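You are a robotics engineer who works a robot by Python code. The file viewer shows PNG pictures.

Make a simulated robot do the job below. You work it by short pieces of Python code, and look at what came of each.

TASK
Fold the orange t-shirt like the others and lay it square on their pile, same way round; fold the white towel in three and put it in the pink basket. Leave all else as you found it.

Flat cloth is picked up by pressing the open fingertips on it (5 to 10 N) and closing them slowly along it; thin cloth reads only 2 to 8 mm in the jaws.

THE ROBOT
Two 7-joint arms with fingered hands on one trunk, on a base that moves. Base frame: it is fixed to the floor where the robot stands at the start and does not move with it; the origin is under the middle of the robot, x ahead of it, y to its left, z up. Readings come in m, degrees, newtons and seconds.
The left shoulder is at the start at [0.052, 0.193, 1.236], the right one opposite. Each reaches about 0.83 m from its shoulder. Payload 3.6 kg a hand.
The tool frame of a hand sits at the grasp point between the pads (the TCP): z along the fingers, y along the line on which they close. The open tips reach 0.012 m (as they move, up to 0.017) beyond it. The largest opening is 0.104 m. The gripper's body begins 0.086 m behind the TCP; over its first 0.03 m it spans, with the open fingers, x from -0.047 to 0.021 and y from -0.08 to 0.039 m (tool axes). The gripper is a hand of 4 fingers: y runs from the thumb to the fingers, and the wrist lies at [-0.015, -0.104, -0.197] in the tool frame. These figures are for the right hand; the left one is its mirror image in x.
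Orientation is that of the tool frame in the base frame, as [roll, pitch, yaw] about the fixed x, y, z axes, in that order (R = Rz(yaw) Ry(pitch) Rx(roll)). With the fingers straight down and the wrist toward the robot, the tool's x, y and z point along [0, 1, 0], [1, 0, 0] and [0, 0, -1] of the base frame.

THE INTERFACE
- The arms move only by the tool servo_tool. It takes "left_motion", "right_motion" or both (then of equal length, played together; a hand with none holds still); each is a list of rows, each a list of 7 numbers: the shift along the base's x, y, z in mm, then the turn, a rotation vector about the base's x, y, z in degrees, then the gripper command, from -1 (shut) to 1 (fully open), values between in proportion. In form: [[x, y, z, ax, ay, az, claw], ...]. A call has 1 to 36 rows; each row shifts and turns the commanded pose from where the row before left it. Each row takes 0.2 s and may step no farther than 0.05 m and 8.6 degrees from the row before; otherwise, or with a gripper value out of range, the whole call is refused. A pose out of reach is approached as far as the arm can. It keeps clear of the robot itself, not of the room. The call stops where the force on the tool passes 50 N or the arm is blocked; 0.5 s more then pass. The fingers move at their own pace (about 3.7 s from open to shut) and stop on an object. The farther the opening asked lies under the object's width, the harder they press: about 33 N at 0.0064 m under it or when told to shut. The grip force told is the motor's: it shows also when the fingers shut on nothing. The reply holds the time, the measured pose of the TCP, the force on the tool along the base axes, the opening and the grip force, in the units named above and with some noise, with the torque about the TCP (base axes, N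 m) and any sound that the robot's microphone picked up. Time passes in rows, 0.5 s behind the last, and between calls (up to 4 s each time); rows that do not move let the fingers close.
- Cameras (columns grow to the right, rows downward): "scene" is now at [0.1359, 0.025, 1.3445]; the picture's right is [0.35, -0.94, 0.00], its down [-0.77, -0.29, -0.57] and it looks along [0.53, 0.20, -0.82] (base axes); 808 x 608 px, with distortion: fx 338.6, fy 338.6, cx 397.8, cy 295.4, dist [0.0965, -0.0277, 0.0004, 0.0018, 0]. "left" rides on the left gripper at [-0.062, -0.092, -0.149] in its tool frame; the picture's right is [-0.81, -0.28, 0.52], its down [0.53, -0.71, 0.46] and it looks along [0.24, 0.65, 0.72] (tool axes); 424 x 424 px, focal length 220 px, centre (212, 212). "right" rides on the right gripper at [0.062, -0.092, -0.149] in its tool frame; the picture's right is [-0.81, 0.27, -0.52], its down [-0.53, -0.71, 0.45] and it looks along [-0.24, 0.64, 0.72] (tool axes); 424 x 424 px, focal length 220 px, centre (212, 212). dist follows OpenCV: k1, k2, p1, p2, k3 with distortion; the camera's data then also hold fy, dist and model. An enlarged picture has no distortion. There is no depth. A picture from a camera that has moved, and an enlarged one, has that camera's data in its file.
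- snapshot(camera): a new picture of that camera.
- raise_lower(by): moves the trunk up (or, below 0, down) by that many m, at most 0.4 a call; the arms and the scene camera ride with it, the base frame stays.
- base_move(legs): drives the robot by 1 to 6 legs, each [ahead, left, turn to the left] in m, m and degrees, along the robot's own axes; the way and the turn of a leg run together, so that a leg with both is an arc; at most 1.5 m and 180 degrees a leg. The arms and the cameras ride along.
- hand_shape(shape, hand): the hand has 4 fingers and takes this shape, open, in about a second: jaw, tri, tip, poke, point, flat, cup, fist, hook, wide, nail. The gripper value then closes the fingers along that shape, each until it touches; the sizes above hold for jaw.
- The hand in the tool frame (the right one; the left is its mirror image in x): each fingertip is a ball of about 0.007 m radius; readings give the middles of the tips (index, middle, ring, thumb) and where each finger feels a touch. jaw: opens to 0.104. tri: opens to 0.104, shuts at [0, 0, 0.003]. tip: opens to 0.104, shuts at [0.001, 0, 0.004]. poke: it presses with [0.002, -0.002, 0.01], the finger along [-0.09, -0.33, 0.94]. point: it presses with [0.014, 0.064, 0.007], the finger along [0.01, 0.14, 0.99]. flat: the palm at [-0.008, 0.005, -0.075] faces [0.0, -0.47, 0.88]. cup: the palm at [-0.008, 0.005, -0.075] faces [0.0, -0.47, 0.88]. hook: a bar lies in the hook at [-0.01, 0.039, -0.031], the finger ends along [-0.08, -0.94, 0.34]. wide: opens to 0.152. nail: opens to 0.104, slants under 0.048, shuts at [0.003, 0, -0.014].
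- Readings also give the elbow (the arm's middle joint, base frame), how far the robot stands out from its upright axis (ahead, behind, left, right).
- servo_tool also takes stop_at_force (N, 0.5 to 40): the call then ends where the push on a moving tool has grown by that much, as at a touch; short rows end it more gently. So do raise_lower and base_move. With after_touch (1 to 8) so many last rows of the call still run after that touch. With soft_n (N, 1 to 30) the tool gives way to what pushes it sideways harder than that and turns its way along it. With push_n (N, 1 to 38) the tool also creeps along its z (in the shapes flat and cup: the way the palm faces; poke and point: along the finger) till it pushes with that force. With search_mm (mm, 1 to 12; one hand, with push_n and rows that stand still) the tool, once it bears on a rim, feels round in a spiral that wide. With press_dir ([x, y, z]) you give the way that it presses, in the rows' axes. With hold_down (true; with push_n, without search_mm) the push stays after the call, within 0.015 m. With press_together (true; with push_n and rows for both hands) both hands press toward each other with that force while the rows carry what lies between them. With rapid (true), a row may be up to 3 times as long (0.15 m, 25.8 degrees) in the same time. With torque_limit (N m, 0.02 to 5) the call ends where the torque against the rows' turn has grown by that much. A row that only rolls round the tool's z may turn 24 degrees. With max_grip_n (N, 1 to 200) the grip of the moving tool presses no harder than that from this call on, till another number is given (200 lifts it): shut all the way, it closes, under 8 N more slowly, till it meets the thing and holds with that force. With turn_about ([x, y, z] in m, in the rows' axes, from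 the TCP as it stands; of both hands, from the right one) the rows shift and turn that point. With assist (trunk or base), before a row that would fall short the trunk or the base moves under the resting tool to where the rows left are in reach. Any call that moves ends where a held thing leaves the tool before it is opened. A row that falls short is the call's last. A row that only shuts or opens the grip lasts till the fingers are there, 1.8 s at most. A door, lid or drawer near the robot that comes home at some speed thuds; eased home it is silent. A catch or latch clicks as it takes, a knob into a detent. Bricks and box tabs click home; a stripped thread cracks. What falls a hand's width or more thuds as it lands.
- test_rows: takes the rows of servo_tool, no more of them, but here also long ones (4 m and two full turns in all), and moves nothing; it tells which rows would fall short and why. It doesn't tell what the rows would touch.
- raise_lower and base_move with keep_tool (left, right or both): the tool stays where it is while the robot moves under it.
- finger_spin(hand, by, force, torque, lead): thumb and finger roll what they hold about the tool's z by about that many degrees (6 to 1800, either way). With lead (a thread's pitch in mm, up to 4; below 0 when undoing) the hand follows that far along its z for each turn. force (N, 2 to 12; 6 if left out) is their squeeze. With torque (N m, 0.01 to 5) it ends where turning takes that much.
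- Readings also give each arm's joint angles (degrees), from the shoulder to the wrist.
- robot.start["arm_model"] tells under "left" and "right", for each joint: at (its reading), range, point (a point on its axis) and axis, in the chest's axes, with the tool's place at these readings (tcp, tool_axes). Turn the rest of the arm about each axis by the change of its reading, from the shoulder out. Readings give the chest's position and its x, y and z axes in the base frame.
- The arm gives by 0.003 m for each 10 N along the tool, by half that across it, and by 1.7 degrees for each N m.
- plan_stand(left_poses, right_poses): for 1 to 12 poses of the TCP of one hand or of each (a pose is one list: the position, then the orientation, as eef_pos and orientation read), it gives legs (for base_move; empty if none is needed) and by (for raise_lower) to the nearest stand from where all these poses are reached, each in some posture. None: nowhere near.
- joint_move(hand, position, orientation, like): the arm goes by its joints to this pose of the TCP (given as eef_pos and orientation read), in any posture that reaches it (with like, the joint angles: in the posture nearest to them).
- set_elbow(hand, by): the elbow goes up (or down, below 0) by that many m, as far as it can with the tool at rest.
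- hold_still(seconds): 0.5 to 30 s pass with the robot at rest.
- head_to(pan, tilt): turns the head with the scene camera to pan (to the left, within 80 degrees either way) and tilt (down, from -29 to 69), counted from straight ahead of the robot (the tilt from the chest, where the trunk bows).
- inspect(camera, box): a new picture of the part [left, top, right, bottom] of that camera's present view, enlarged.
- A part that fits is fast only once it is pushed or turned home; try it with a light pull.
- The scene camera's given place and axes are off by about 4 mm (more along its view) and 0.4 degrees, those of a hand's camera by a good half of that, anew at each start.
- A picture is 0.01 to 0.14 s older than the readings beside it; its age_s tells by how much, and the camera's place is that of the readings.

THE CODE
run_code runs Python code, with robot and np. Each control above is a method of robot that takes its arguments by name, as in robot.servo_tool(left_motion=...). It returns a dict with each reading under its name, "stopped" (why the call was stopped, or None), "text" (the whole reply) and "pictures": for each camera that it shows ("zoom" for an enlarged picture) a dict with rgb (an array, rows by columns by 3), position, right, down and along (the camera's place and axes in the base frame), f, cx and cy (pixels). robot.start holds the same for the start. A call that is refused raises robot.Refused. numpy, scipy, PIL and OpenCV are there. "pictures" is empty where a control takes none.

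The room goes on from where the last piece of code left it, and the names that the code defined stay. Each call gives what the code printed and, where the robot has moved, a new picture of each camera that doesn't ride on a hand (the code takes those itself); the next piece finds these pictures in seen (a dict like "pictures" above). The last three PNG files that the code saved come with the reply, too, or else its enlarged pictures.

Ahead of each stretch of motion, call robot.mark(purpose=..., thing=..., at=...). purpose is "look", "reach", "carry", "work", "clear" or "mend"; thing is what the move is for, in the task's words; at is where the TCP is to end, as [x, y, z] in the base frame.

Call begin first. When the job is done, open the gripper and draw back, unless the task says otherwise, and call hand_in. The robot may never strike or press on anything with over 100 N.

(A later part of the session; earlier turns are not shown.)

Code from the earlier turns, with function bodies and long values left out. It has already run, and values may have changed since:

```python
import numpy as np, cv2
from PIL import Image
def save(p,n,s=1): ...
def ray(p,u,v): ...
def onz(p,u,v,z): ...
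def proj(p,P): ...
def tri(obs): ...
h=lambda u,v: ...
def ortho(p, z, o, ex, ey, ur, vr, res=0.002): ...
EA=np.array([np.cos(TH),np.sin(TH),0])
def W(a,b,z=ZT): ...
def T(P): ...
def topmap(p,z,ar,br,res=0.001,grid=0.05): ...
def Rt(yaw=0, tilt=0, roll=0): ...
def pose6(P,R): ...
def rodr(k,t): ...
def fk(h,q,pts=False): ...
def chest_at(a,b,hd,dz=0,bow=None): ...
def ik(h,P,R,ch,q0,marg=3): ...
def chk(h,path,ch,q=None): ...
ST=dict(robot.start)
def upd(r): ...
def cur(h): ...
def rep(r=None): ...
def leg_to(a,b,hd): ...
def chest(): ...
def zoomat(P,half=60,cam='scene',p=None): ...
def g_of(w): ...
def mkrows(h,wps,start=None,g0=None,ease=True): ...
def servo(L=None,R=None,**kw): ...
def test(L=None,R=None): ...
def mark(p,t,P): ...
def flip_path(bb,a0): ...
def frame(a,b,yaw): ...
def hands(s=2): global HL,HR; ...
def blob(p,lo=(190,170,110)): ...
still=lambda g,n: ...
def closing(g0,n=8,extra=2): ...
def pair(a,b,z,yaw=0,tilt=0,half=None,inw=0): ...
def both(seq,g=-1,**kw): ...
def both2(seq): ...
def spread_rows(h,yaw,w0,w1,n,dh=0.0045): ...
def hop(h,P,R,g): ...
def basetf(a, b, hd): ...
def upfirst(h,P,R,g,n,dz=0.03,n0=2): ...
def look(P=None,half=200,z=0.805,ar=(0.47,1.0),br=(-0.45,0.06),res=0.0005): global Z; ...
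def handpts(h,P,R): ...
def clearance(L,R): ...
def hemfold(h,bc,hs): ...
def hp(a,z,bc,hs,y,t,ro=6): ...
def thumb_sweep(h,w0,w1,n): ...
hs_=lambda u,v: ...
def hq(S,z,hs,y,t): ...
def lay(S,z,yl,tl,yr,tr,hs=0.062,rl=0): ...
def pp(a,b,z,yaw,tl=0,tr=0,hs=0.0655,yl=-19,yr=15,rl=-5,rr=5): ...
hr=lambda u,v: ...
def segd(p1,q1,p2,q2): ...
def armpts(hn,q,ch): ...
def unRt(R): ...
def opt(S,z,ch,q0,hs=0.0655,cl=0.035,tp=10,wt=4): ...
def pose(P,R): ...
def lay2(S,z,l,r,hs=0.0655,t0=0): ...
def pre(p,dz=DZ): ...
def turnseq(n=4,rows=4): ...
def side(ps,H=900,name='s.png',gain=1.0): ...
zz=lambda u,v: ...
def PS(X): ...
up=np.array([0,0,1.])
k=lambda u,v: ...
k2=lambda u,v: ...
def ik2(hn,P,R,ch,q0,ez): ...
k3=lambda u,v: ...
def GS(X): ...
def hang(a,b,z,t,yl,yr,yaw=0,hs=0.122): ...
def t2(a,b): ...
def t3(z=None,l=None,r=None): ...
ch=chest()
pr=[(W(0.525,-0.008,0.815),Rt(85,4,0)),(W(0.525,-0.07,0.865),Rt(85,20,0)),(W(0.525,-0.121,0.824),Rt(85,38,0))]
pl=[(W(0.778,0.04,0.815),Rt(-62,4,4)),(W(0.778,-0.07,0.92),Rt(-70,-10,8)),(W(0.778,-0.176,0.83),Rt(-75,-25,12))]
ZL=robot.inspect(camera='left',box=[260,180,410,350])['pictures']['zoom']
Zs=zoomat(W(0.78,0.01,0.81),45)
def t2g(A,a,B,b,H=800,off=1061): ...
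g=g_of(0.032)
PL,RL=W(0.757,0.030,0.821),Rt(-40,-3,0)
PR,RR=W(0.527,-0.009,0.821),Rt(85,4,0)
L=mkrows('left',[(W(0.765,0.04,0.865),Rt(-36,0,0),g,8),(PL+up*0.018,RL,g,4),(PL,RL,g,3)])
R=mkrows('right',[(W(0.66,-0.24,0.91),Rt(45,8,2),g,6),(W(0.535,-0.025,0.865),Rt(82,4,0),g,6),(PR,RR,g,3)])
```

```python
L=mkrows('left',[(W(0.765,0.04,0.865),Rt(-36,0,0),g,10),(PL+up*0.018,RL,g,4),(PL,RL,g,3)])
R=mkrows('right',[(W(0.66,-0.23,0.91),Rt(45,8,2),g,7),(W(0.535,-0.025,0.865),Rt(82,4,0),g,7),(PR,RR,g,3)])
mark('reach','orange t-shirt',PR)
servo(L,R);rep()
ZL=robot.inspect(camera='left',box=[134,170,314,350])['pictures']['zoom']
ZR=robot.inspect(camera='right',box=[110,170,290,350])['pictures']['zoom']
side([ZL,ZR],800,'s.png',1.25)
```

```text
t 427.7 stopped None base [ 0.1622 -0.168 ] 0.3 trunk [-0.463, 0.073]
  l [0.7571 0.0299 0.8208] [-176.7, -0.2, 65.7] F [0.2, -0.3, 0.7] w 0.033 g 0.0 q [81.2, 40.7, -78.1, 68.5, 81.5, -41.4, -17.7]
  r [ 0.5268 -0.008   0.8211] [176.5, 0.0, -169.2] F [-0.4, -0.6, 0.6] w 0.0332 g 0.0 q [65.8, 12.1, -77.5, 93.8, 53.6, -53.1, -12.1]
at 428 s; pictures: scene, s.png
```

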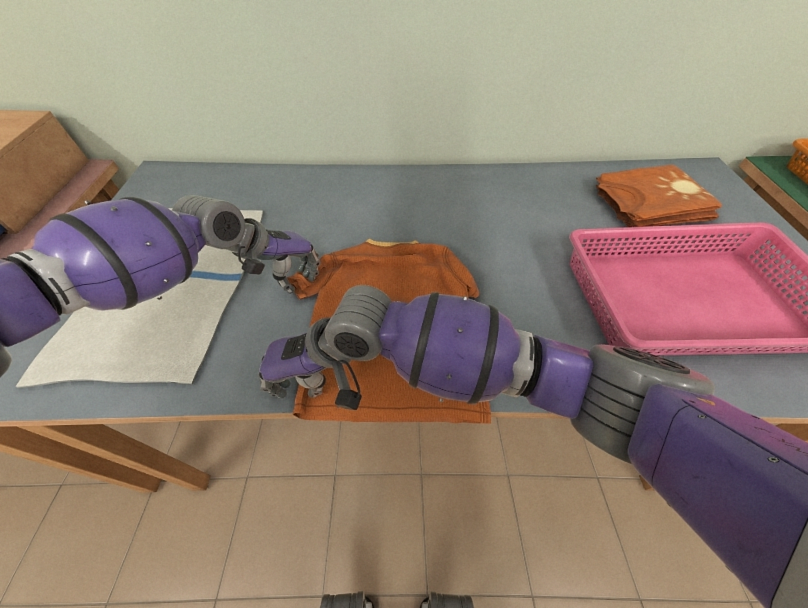

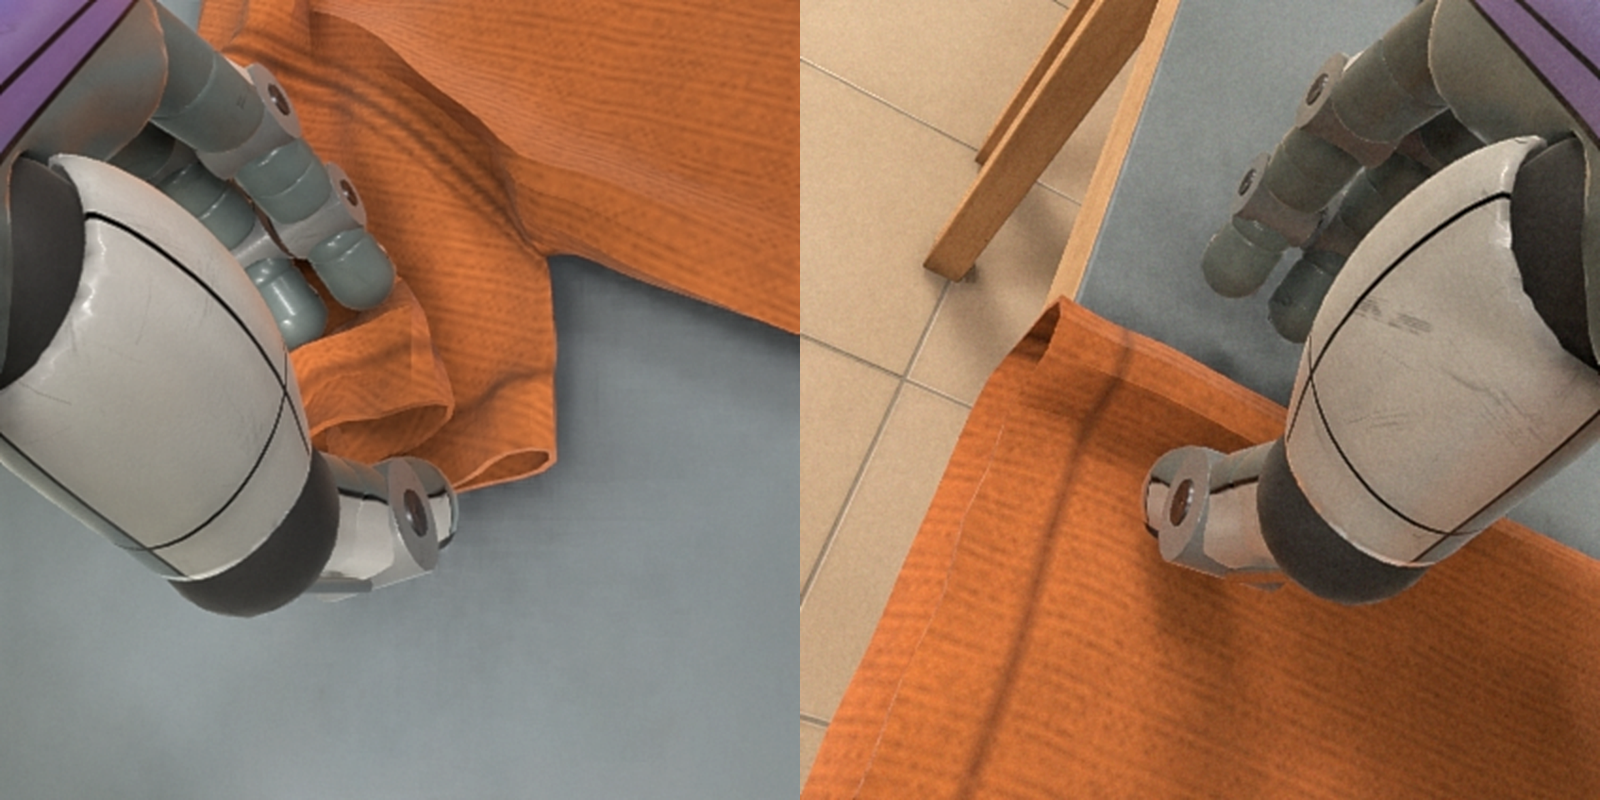

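```python
def pinch_rows(h,g,dz=0.0,shift=0.0,n0=2,n=7,extra=2):
    P,Rc=cur(h);y=Rc[:,1].copy();y[2]=0;y/=np.linalg.norm(y)
    rows=[[0,0,dz*1000/n0,0,0,0,float(g)] for _ in range(n0)]
    c=closing(g,n,extra)
    for i in range(n): c[i][:3]=list(map(float,y*shift*1000/n))
    return rows+c
mark('work','orange t-shirt',PR)
servo(pinch_rows('left',g,0,0.0),pinch_rows('right',g,-0.0095,-0.009));rep()
ZL=robot.inspect(camera='left',box=[134,170,314,350])['pictures']['zoom']
ZR=robot.inspect(camera='right',box=[110,170,290,350])['pictures']['zoom']
side([ZL,ZR],800,'s.png',1.25)
```

```text
t 430.4 stopped None base [ 0.1622 -0.168 ] 0.3 trunk [-0.463, 0.073]
  l [0.757  0.03   0.8205] [-176.7, -0.2, 65.7] F [0.3, -0.4, 0.7] w 0.0 g 0.1 q [81.2, 40.6, -78.1, 68.4, 81.5, -41.4, -17.7]
  r [ 0.526  -0.0172  0.8117] [176.4, 0.0, -169.2] F [-0.2, -0.8, 2.9] w 0.004 g 32.9 q [64.9, 13.6, -77.6, 93.9, 53.7, -51.9, -13.4]
at 431 s; pictures: scene, s.png
```

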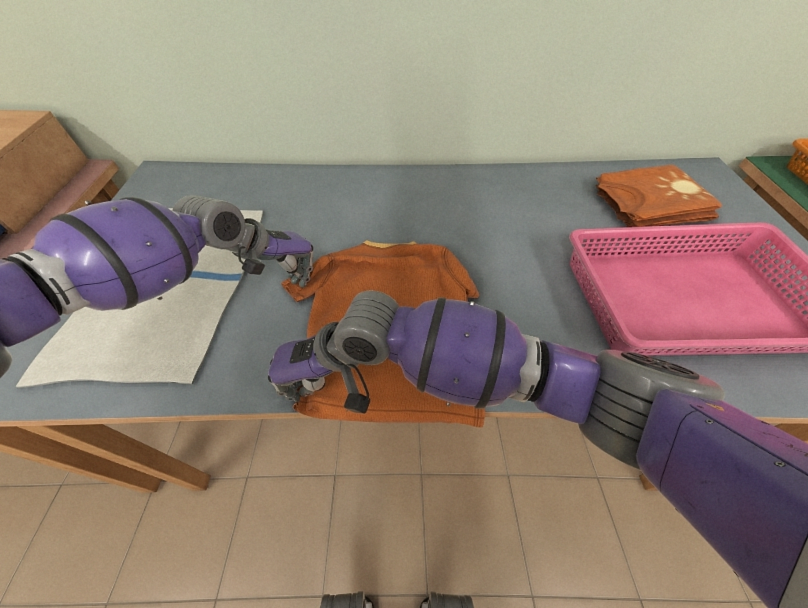

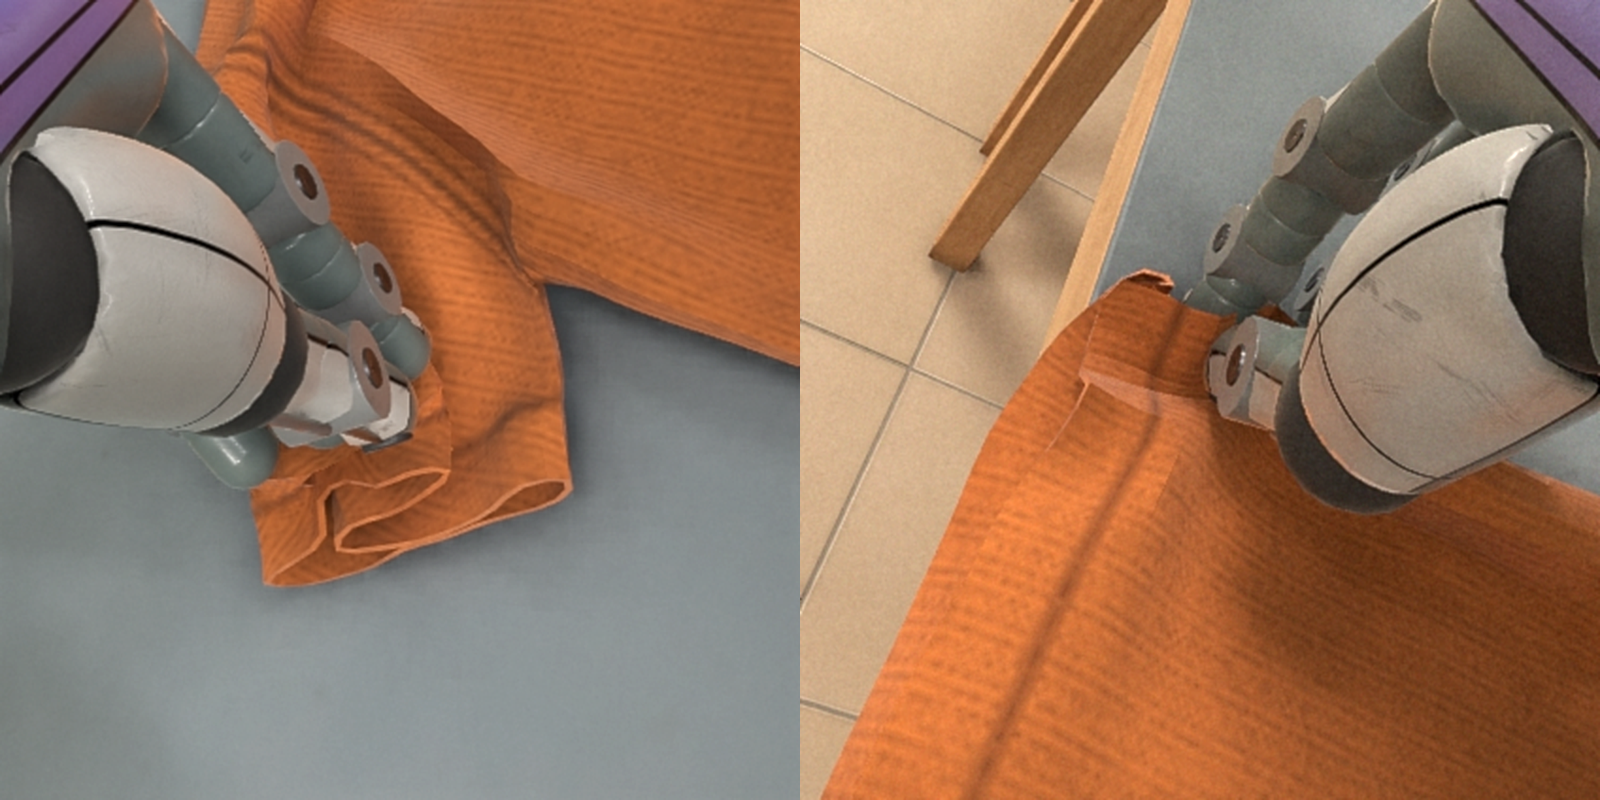

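```python
g=g_of(0.03)
mark('mend','orange t-shirt',PL)
RL=Rt(-40,3,0)
L=mkrows('left',[(PL+up*0.014,RL,-0.9,2),(PL+up*0.016,RL,g,3),(PL+up*0.014,RL,g,2),(PL-up*0.002,RL,g,3)],ease=False)
servo(L,None)
servo(still(g,4)+closing(g,7,1),None,push_n=6);rep()
ZL=robot.inspect(camera='left',box=[134,170,314,350])['pictures']['zoom']
Z=zoomat(W(0.72,-0.12,0.82),140)
side([ZL,Z],800,'s.png',1.25)
```

```text
t 439.4 stopped None base [ 0.1622 -0.168 ] 0.3 trunk [-0.463, 0.073]
  l [0.7587 0.0288 0.8114] [176.5, -0.1, 65.7] F [0.3, -0.8, 5.7] w 0.0038 g 33.1 q [76.3, 42.4, -74.7, 69.4, 84.4, -33.9, -23.2]
  r [ 0.5262 -0.0175  0.8122] [176.4, 0.1, -169.2] F [0.4, -0.2, 2.9] w 0.001 g 33.0 q [65.0, 13.6, -77.6, 94.0, 53.6, -51.9, -13.3]
at 440 s; pictures: scene, s.png
```

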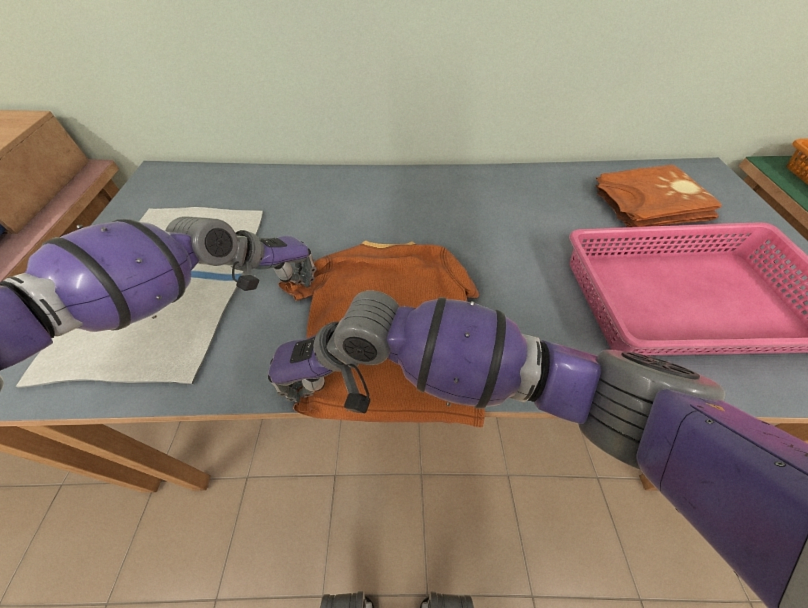

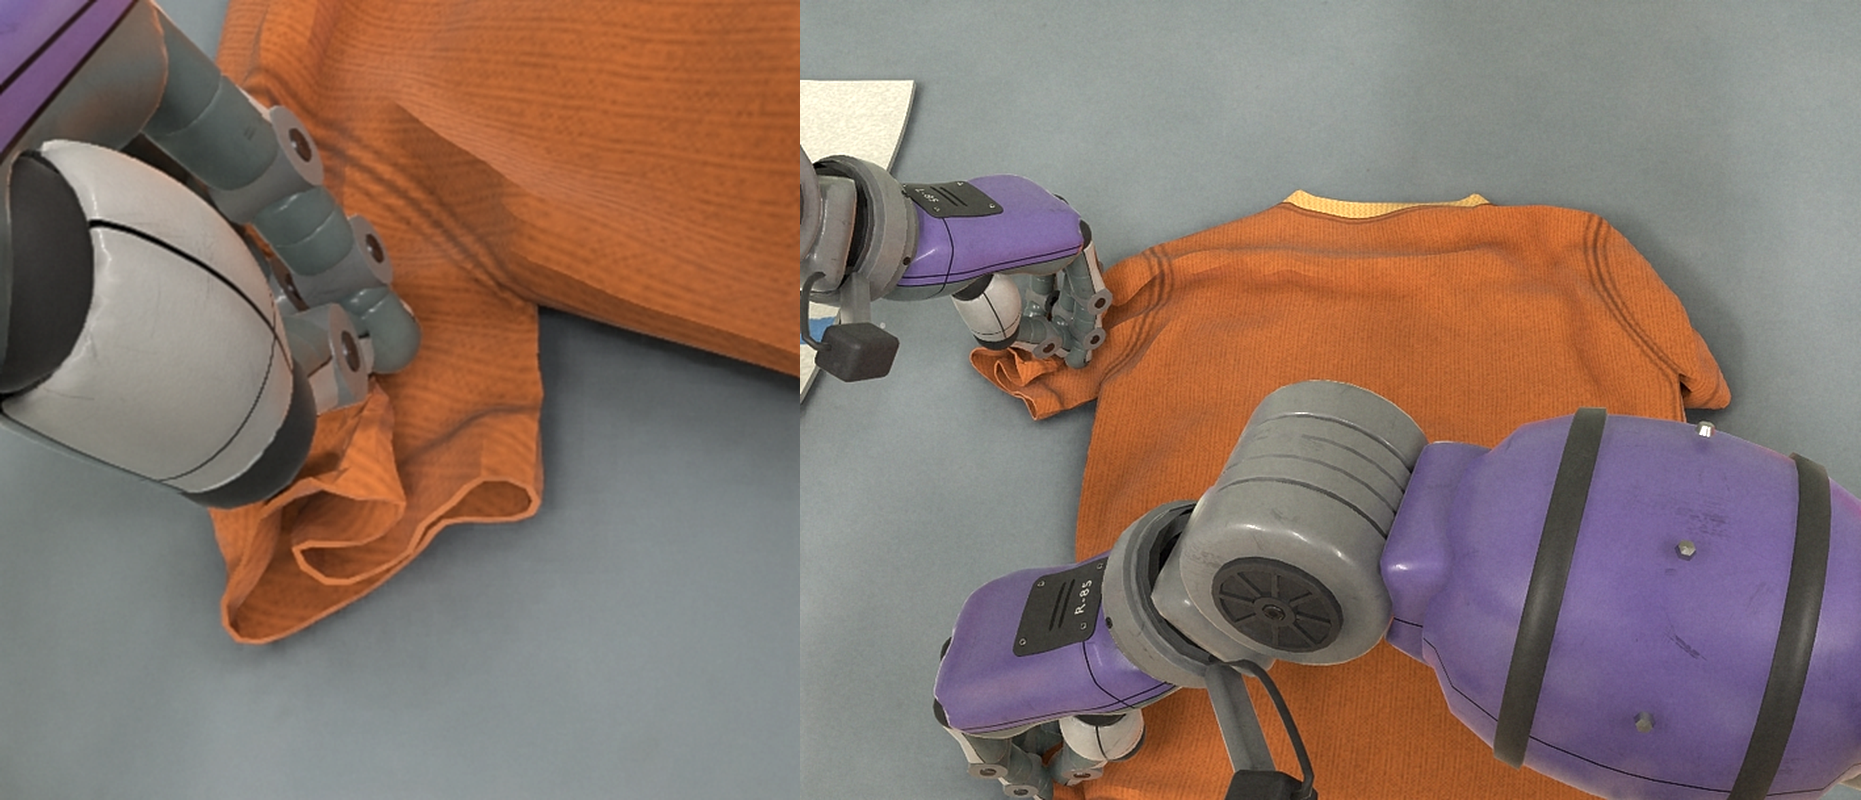

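```python
s=609/800
for n,(u,v) in dict(cl=(1299,190),cr=(1474,194),armR=(1680,400),sideL=(1080,500)).items(): print(n,T(onz(Z,(u-800)*s,v*s,0.808)))
L=mkrows('left',[(W(0.765,0.012,0.865),Rt(-35,2,2),-1,3),(W(0.785,-0.06,0.905),Rt(-25,0,8),-1,4)])
R=mkrows('right',[(W(0.526,-0.027,0.848),Rt(85,10,0),-1,3),(W(0.526,-0.066,0.868),Rt(85,22,0),-1,4)])
print(clearance(L,R))
mark('work','orange t-shirt',W(0.526,-0.118,0.824))
servo(L,R);rep()
hands()
Z=zoomat(W(0.68,-0.14,0.82),160)
side([Z],900,'s.png',1.25)
```

```text
cl [ 0.8913 -0.094   0.808 ]
cr [ 0.8877 -0.1999  0.808 ]
armR [ 0.7298 -0.3048  0.808 ]
sideL [0.6667 0.0021 0.808 ]
[0.083 0.085 0.088 0.091 0.095 0.1   0.104]
STOPPED stopped in row 4 (left hand): the held thing left the tool; the commanded pose is now the measured one
t 440.7 stopped stopped in row 4 (left hand): the held thing left the tool; the commanded pose is now the measured one base [ 0.1623 -0.1681] 0.3 trunk [-0.463, 0.073]
  l [0.7646 0.0117 0.863 ] [178.3, -2.1, 71.4] F [-0.1, -0.1, 0.0] w 0.0 g 11.2 q [81.9, 44.0, -76.1, 79.9, 67.3, -40.6, 1.6]
  r [ 0.5258 -0.0277  0.8483] [169.6, 0.1, -168.9] F [-0.1, -1.5, 0.3] w 0.0007 g 32.9 q [64.3, 19.3, -74.4, 101.6, 57.3, -48.9, -15.1]
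at 441 s; pictures: scene, hands.png, s.png
```

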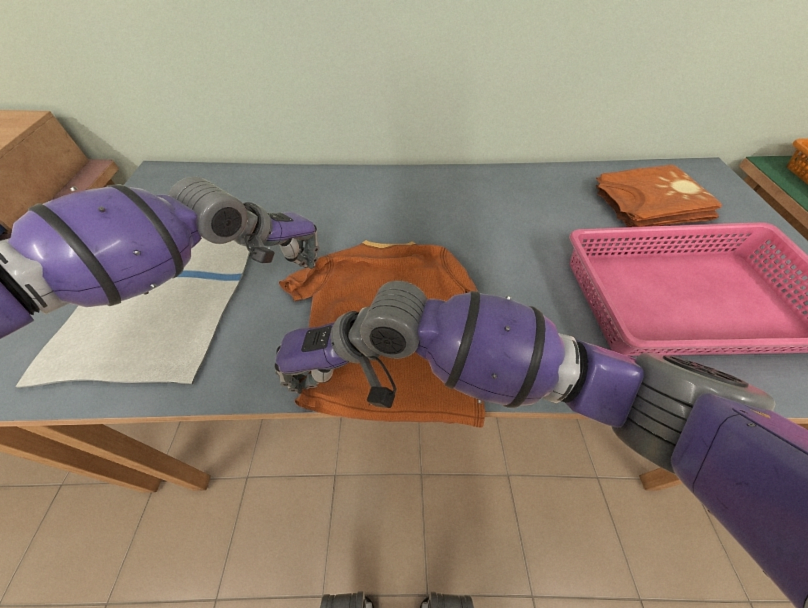

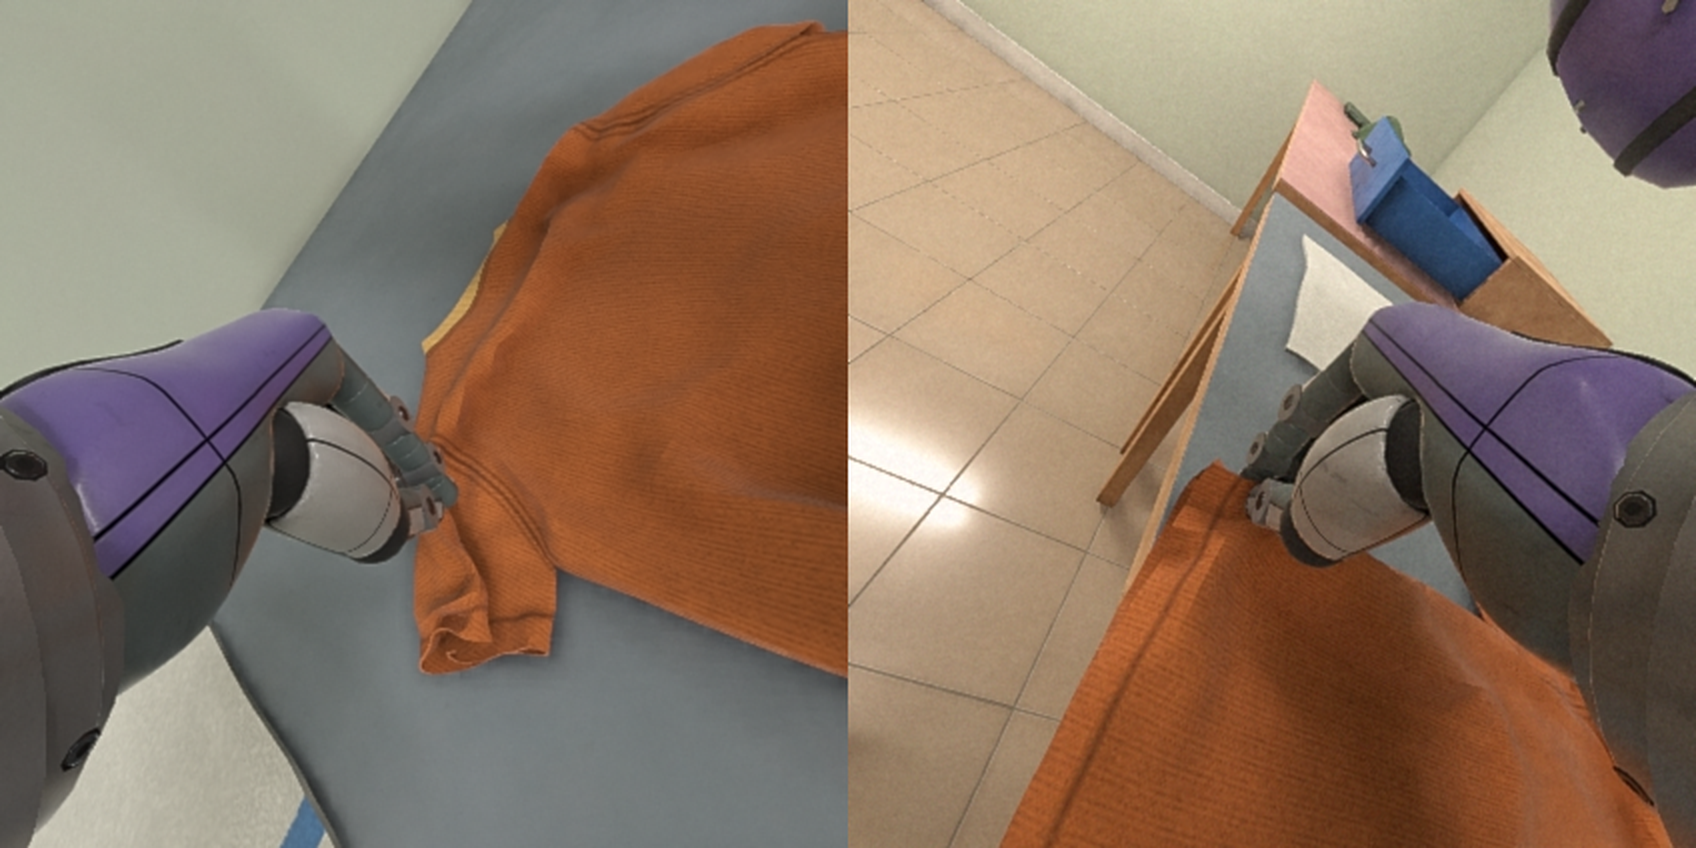

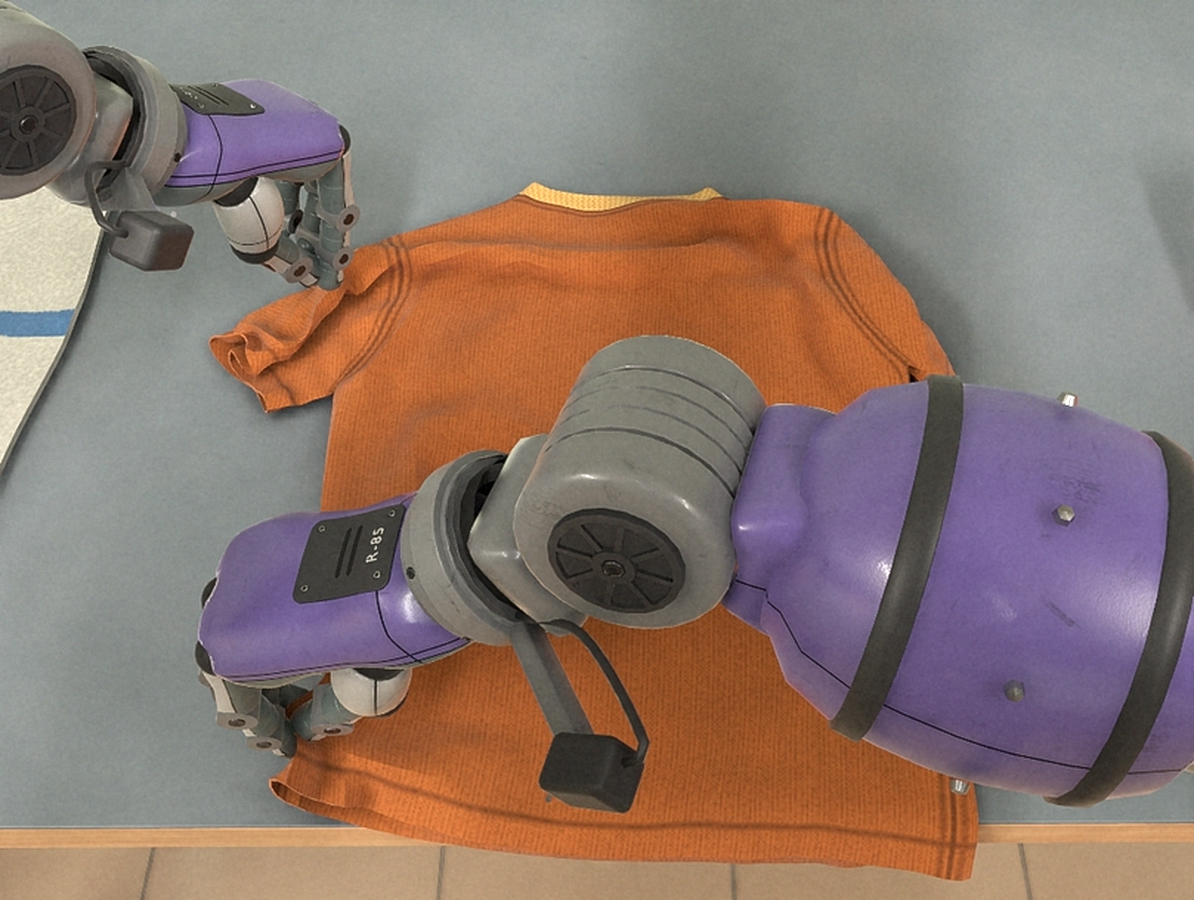

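```python
ZL=robot.inspect(camera='left',box=[180,220,310,350])['pictures']['zoom']
Zs=zoomat(W(0.76,0.03,0.81),40)
side([Zs,ZL],800,'s.png',1.3)
im=topmap(Zs,0.81,(0.70,0.86),(-0.05,0.10),0.0002,grid=0.02)
Image.fromarray(np.clip(im*1.25,0,255).astype(np.uint8)).save('top.png')
```

```text
at 441 s; pictures: s.png, top.png
```

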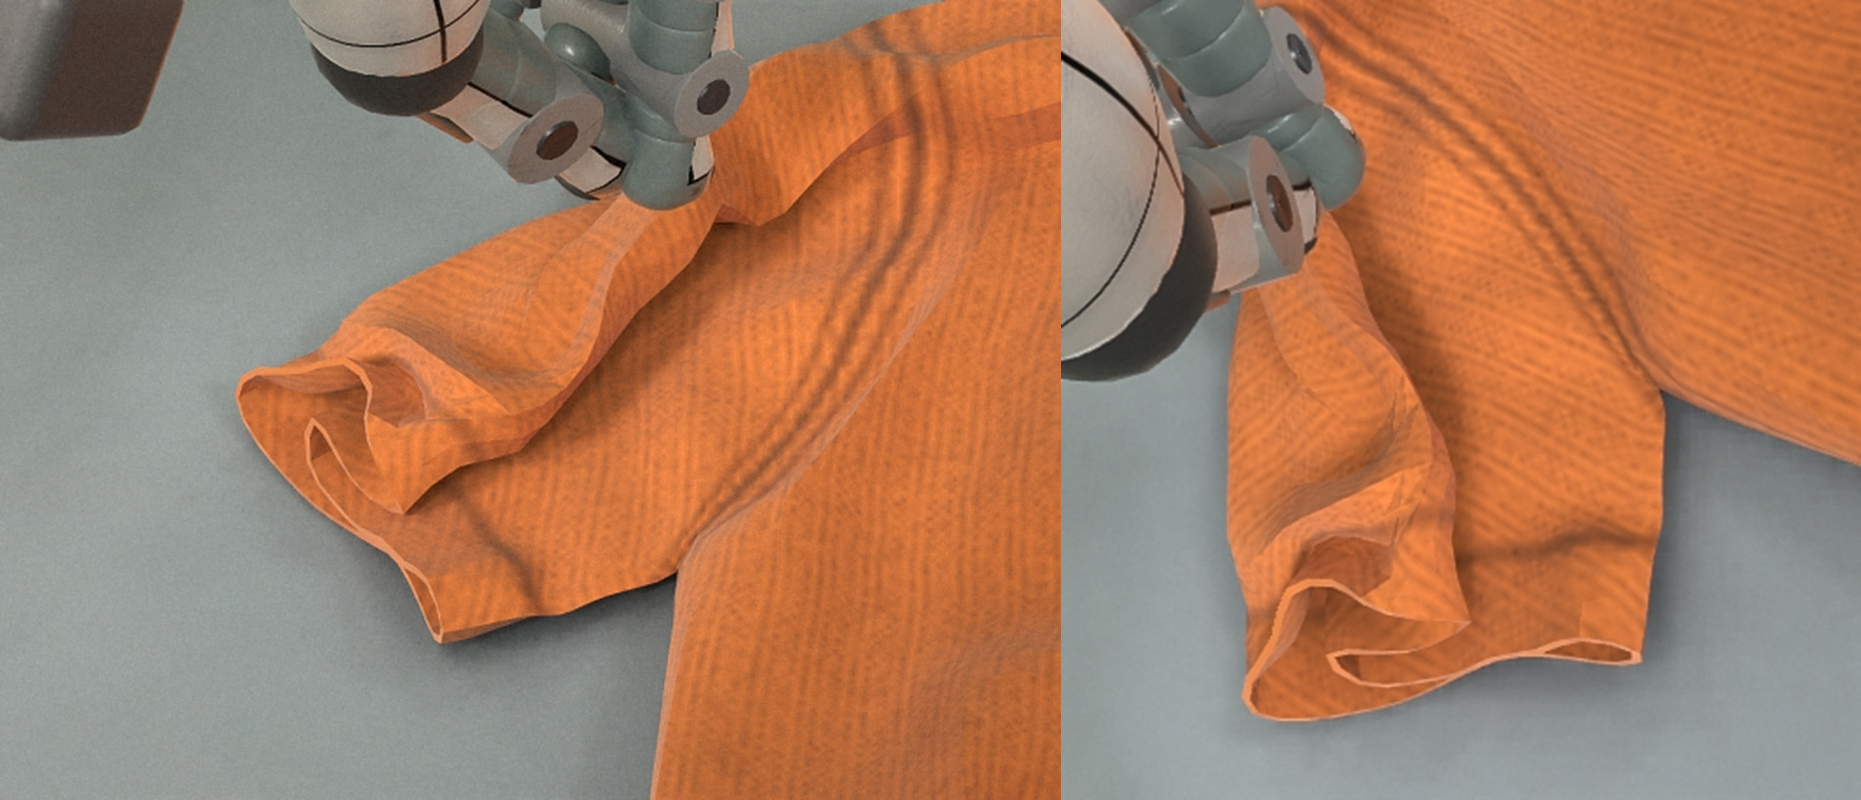

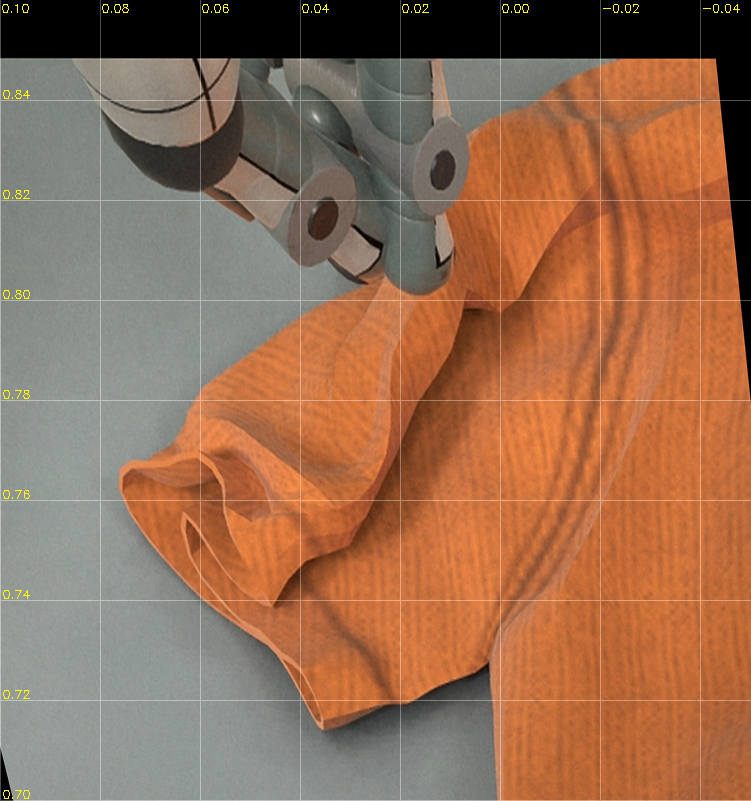

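```python
g=g_of(0.038)
PL,RL=W(0.755,0.056,0.819),Rt(-48,4,0)
L=mkrows('left',[(W(0.757,0.05,0.855),RL,g,5),(PL+up*0.015,RL,g,2),(PL,RL,g,2)],g0=g)
mark('mend','orange t-shirt',PL)
servo(L,None)
ZL0=robot.inspect(camera='left',box=[134,170,314,350])['pictures']['zoom']
c=pinch_rows('left',g,0,0.007,n0=4,n=8,extra=2)
servo(c,None,push_n=6);rep()
ZL=robot.inspect(camera='left',box=[134,170,314,350])['pictures']['zoom']
side([ZL0,ZL],800,'s.png',1.25)
```

```text
t 447.9 stopped None base [ 0.1622 -0.1681] 0.3 trunk [-0.463, 0.073]
  l [0.7599 0.0507 0.8135] [175.9, 0.1, 58.1] F [-0.7, 0.1, 6.6] w 0.0061 g 32.5 q [74.3, 41.5, -67.9, 62.2, 97.2, -40.7, -46.1]
  r [ 0.5254 -0.0278  0.8484] [169.6, 0.1, -168.9] F [-0.3, -1.5, 0.3] w 0.0007 g 33.2 q [64.3, 19.3, -74.4, 101.6, 57.3, -48.8, -15.1]
at 449 s; pictures: scene, s.png
```

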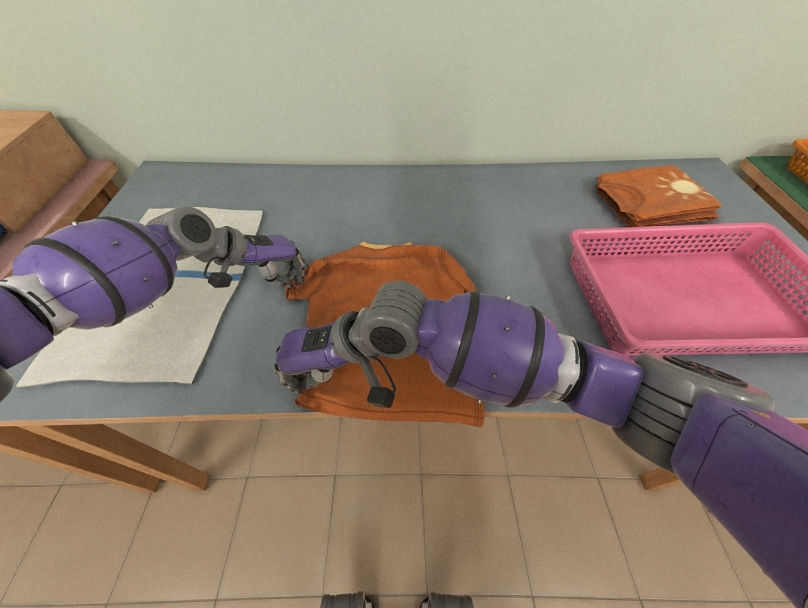

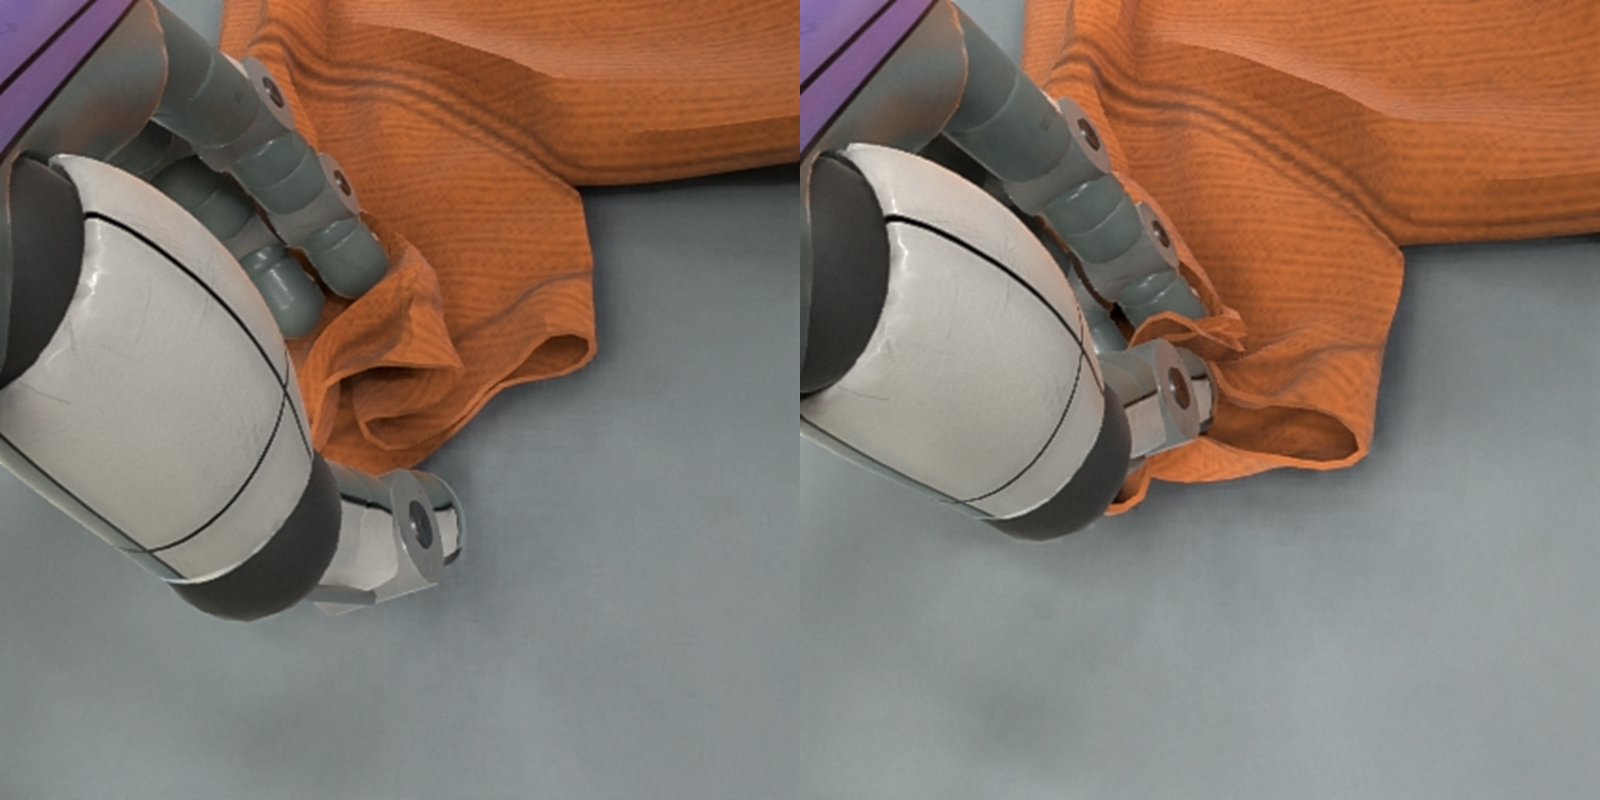

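```python
L=mkrows('left',[(W(0.763,0.025,0.875),Rt(-45,2,2),-1,4),(W(0.775,-0.06,0.925),Rt(-38,-3,8),-1,5)])
R=mkrows('right',[(W(0.526,-0.036,0.857),Rt(85,14,0),-1,4),(W(0.526,-0.064,0.868),Rt(85,22,0),-1,5)])
print(clearance(L,R))
mark('work','orange t-shirt',W(0.526,-0.115,0.824))
servo(L,R);rep()
hands()
Z=zoomat(W(0.68,-0.14,0.82),160)
side([Z],900,'s.png',1.25)
```

```text
[0.108 0.112 0.116 0.116 0.115 0.113 0.113 0.114 0.116]
t 451.9 stopped None base [ 0.1622 -0.168 ] 0.3 trunk [-0.463, 0.073]
  l [ 0.7748 -0.0615  0.9217] [-176.9, -8.0, 67.7] F [0.3, 0.0, -0.1] w 0.0022 g 32.8 q [90.7, 34.2, -77.5, 82.3, 59.3, -55.9, 10.3]
  r [ 0.5267 -0.0641  0.8679] [158.1, 0.0, -169.2] F [0.3, -2.7, 0.6] w 0.0005 g 32.8 q [60.4, 30.5, -70.8, 107.6, 70.0, -37.1, -28.1]
at 455 s; pictures: scene, hands.png, s.png
```

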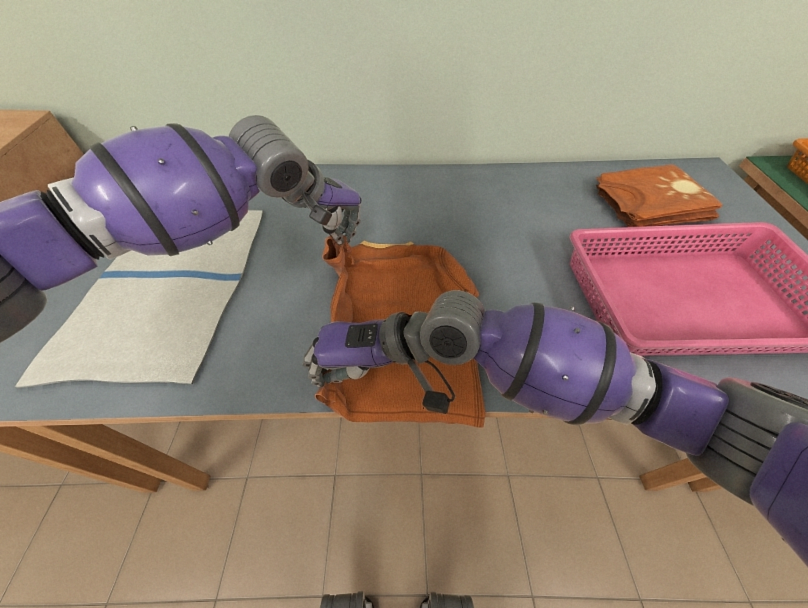

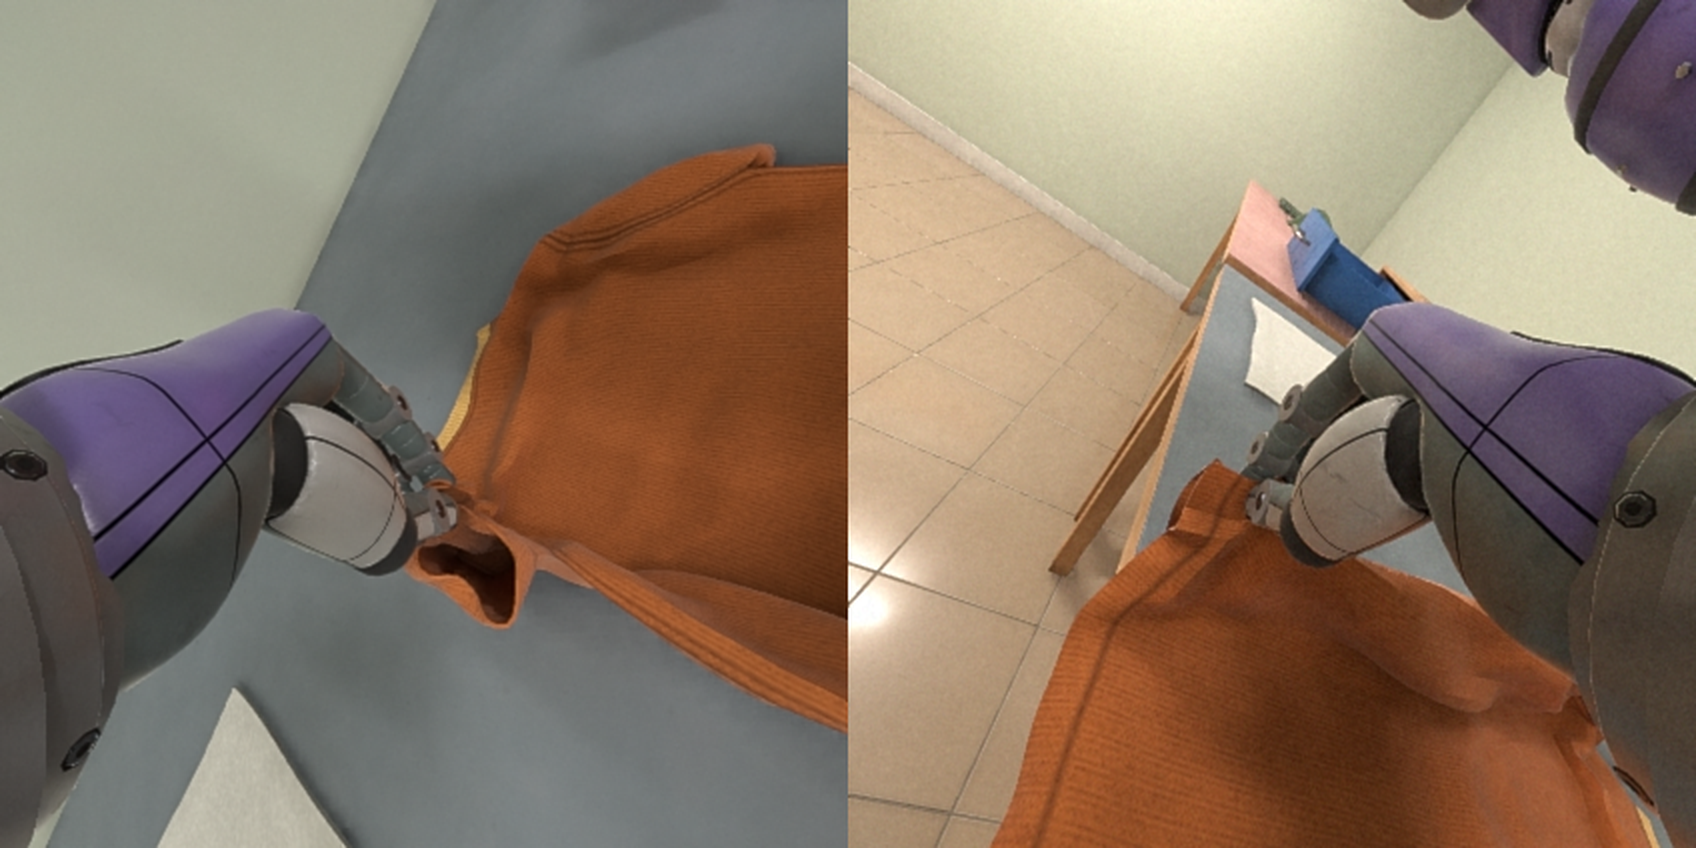

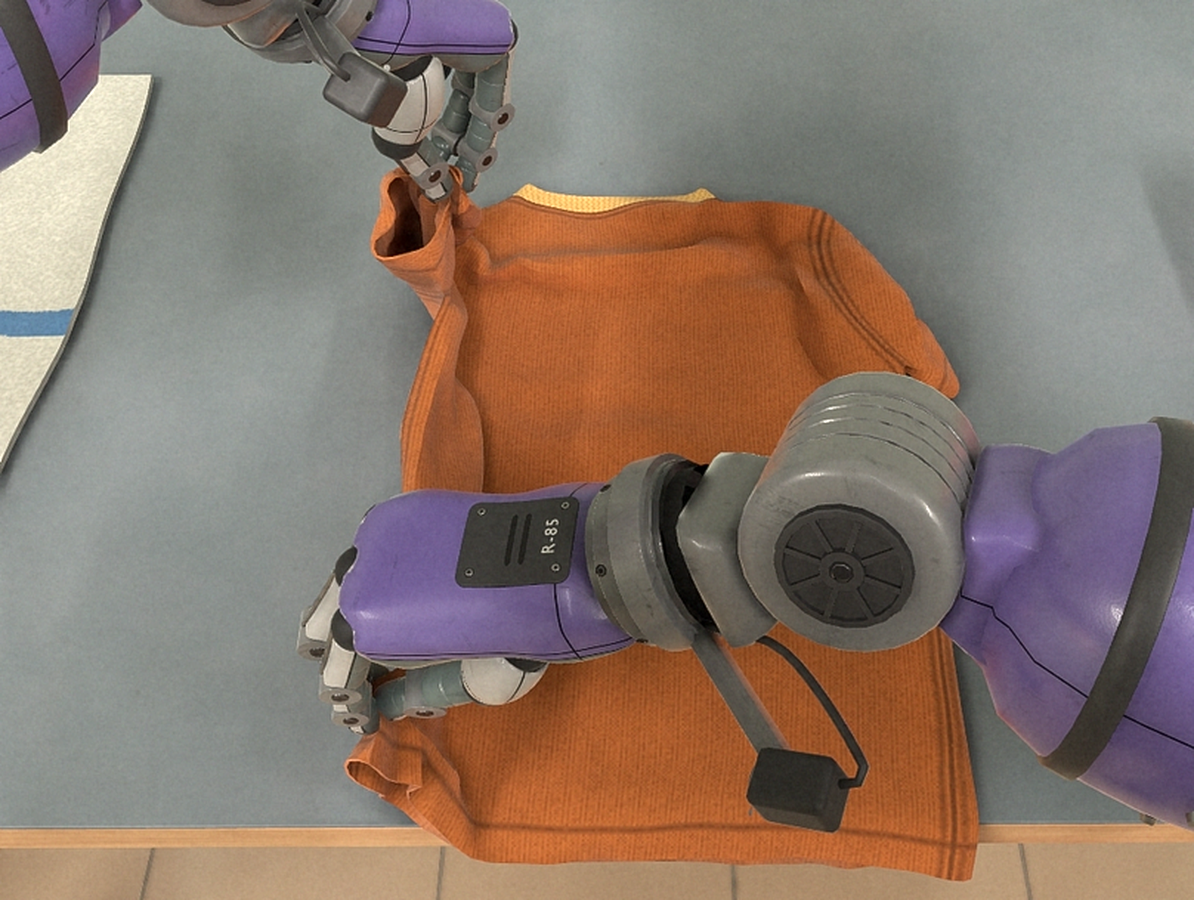

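```python
L=mkrows('left',[(W(0.797,-0.122,0.905),Rt(-42,-10,14),-1,4),(W(0.797,-0.170,0.836),Rt(-48,-16,20),-1,5)])
R=mkrows('right',[(W(0.521,-0.095,0.860),Rt(85,32,0),-1,4),(W(0.521,-0.116,0.828),Rt(85,40,0),-1,5)])
print(clearance(L,R));test(L,R)
```

```text
[0.118 0.125 0.13  0.133 0.132 0.128 0.124 0.119 0.115]
every row is in reach
left fingertips at the last pose, as now bent (base frame): [[0.82, 0.047, 0.826], [0.824, 0.062, 0.835], [0.831, 0.076, 0.845], [0.81, 0.055, 0.835]]
right fingertips at the last pose, as now bent (base frame): [[0.523, 0.038, 0.83], [0.538, 0.042, 0.829], [0.56, 0.037, 0.829], [0.532, 0.031, 0.829]]
at 460 s; pictures: scene
```

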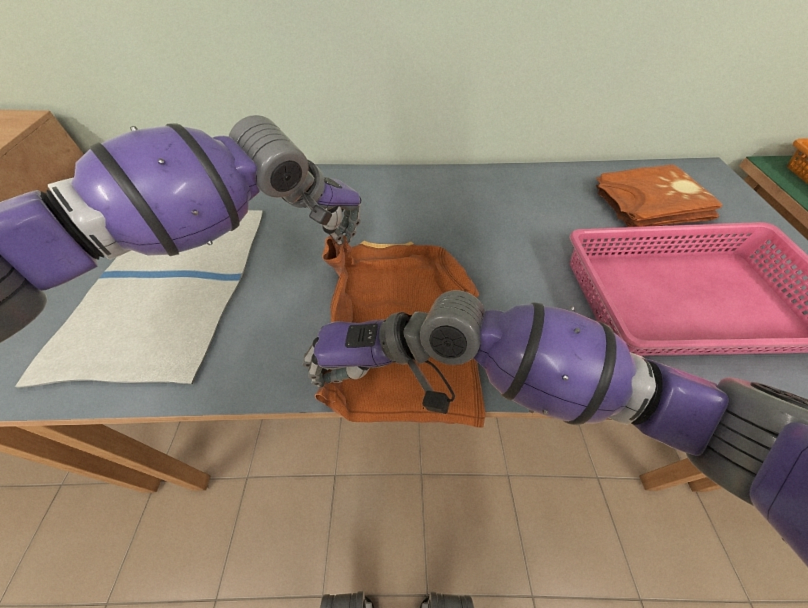

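```python
servo(L,R);rep()
hands()
Z=zoomat(W(0.68,-0.14,0.82),160)
side([Z],900,'s.png',1.25)
```

```text
t 466.4 stopped None base [ 0.1622 -0.168 ] 0.3 trunk [-0.463, 0.073]
  l [ 0.7975 -0.1698  0.8359] [-164.3, -20.2, 58.2] F [-0.1, -0.4, 0.4] w 0.002 g 32.5 q [89.9, 1.9, -87.5, 46.5, 50.7, -55.5, 3.8]
  r [ 0.5209 -0.1162  0.8283] [139.9, 0.0, -169.0] F [0.6, -4.7, 1.1] w 0.0004 g 33.0 q [40.3, 34.9, -55.2, 96.3, 117.5, -36.5, -89.6]
at 470 s; pictures: scene, hands.png, s.png
```

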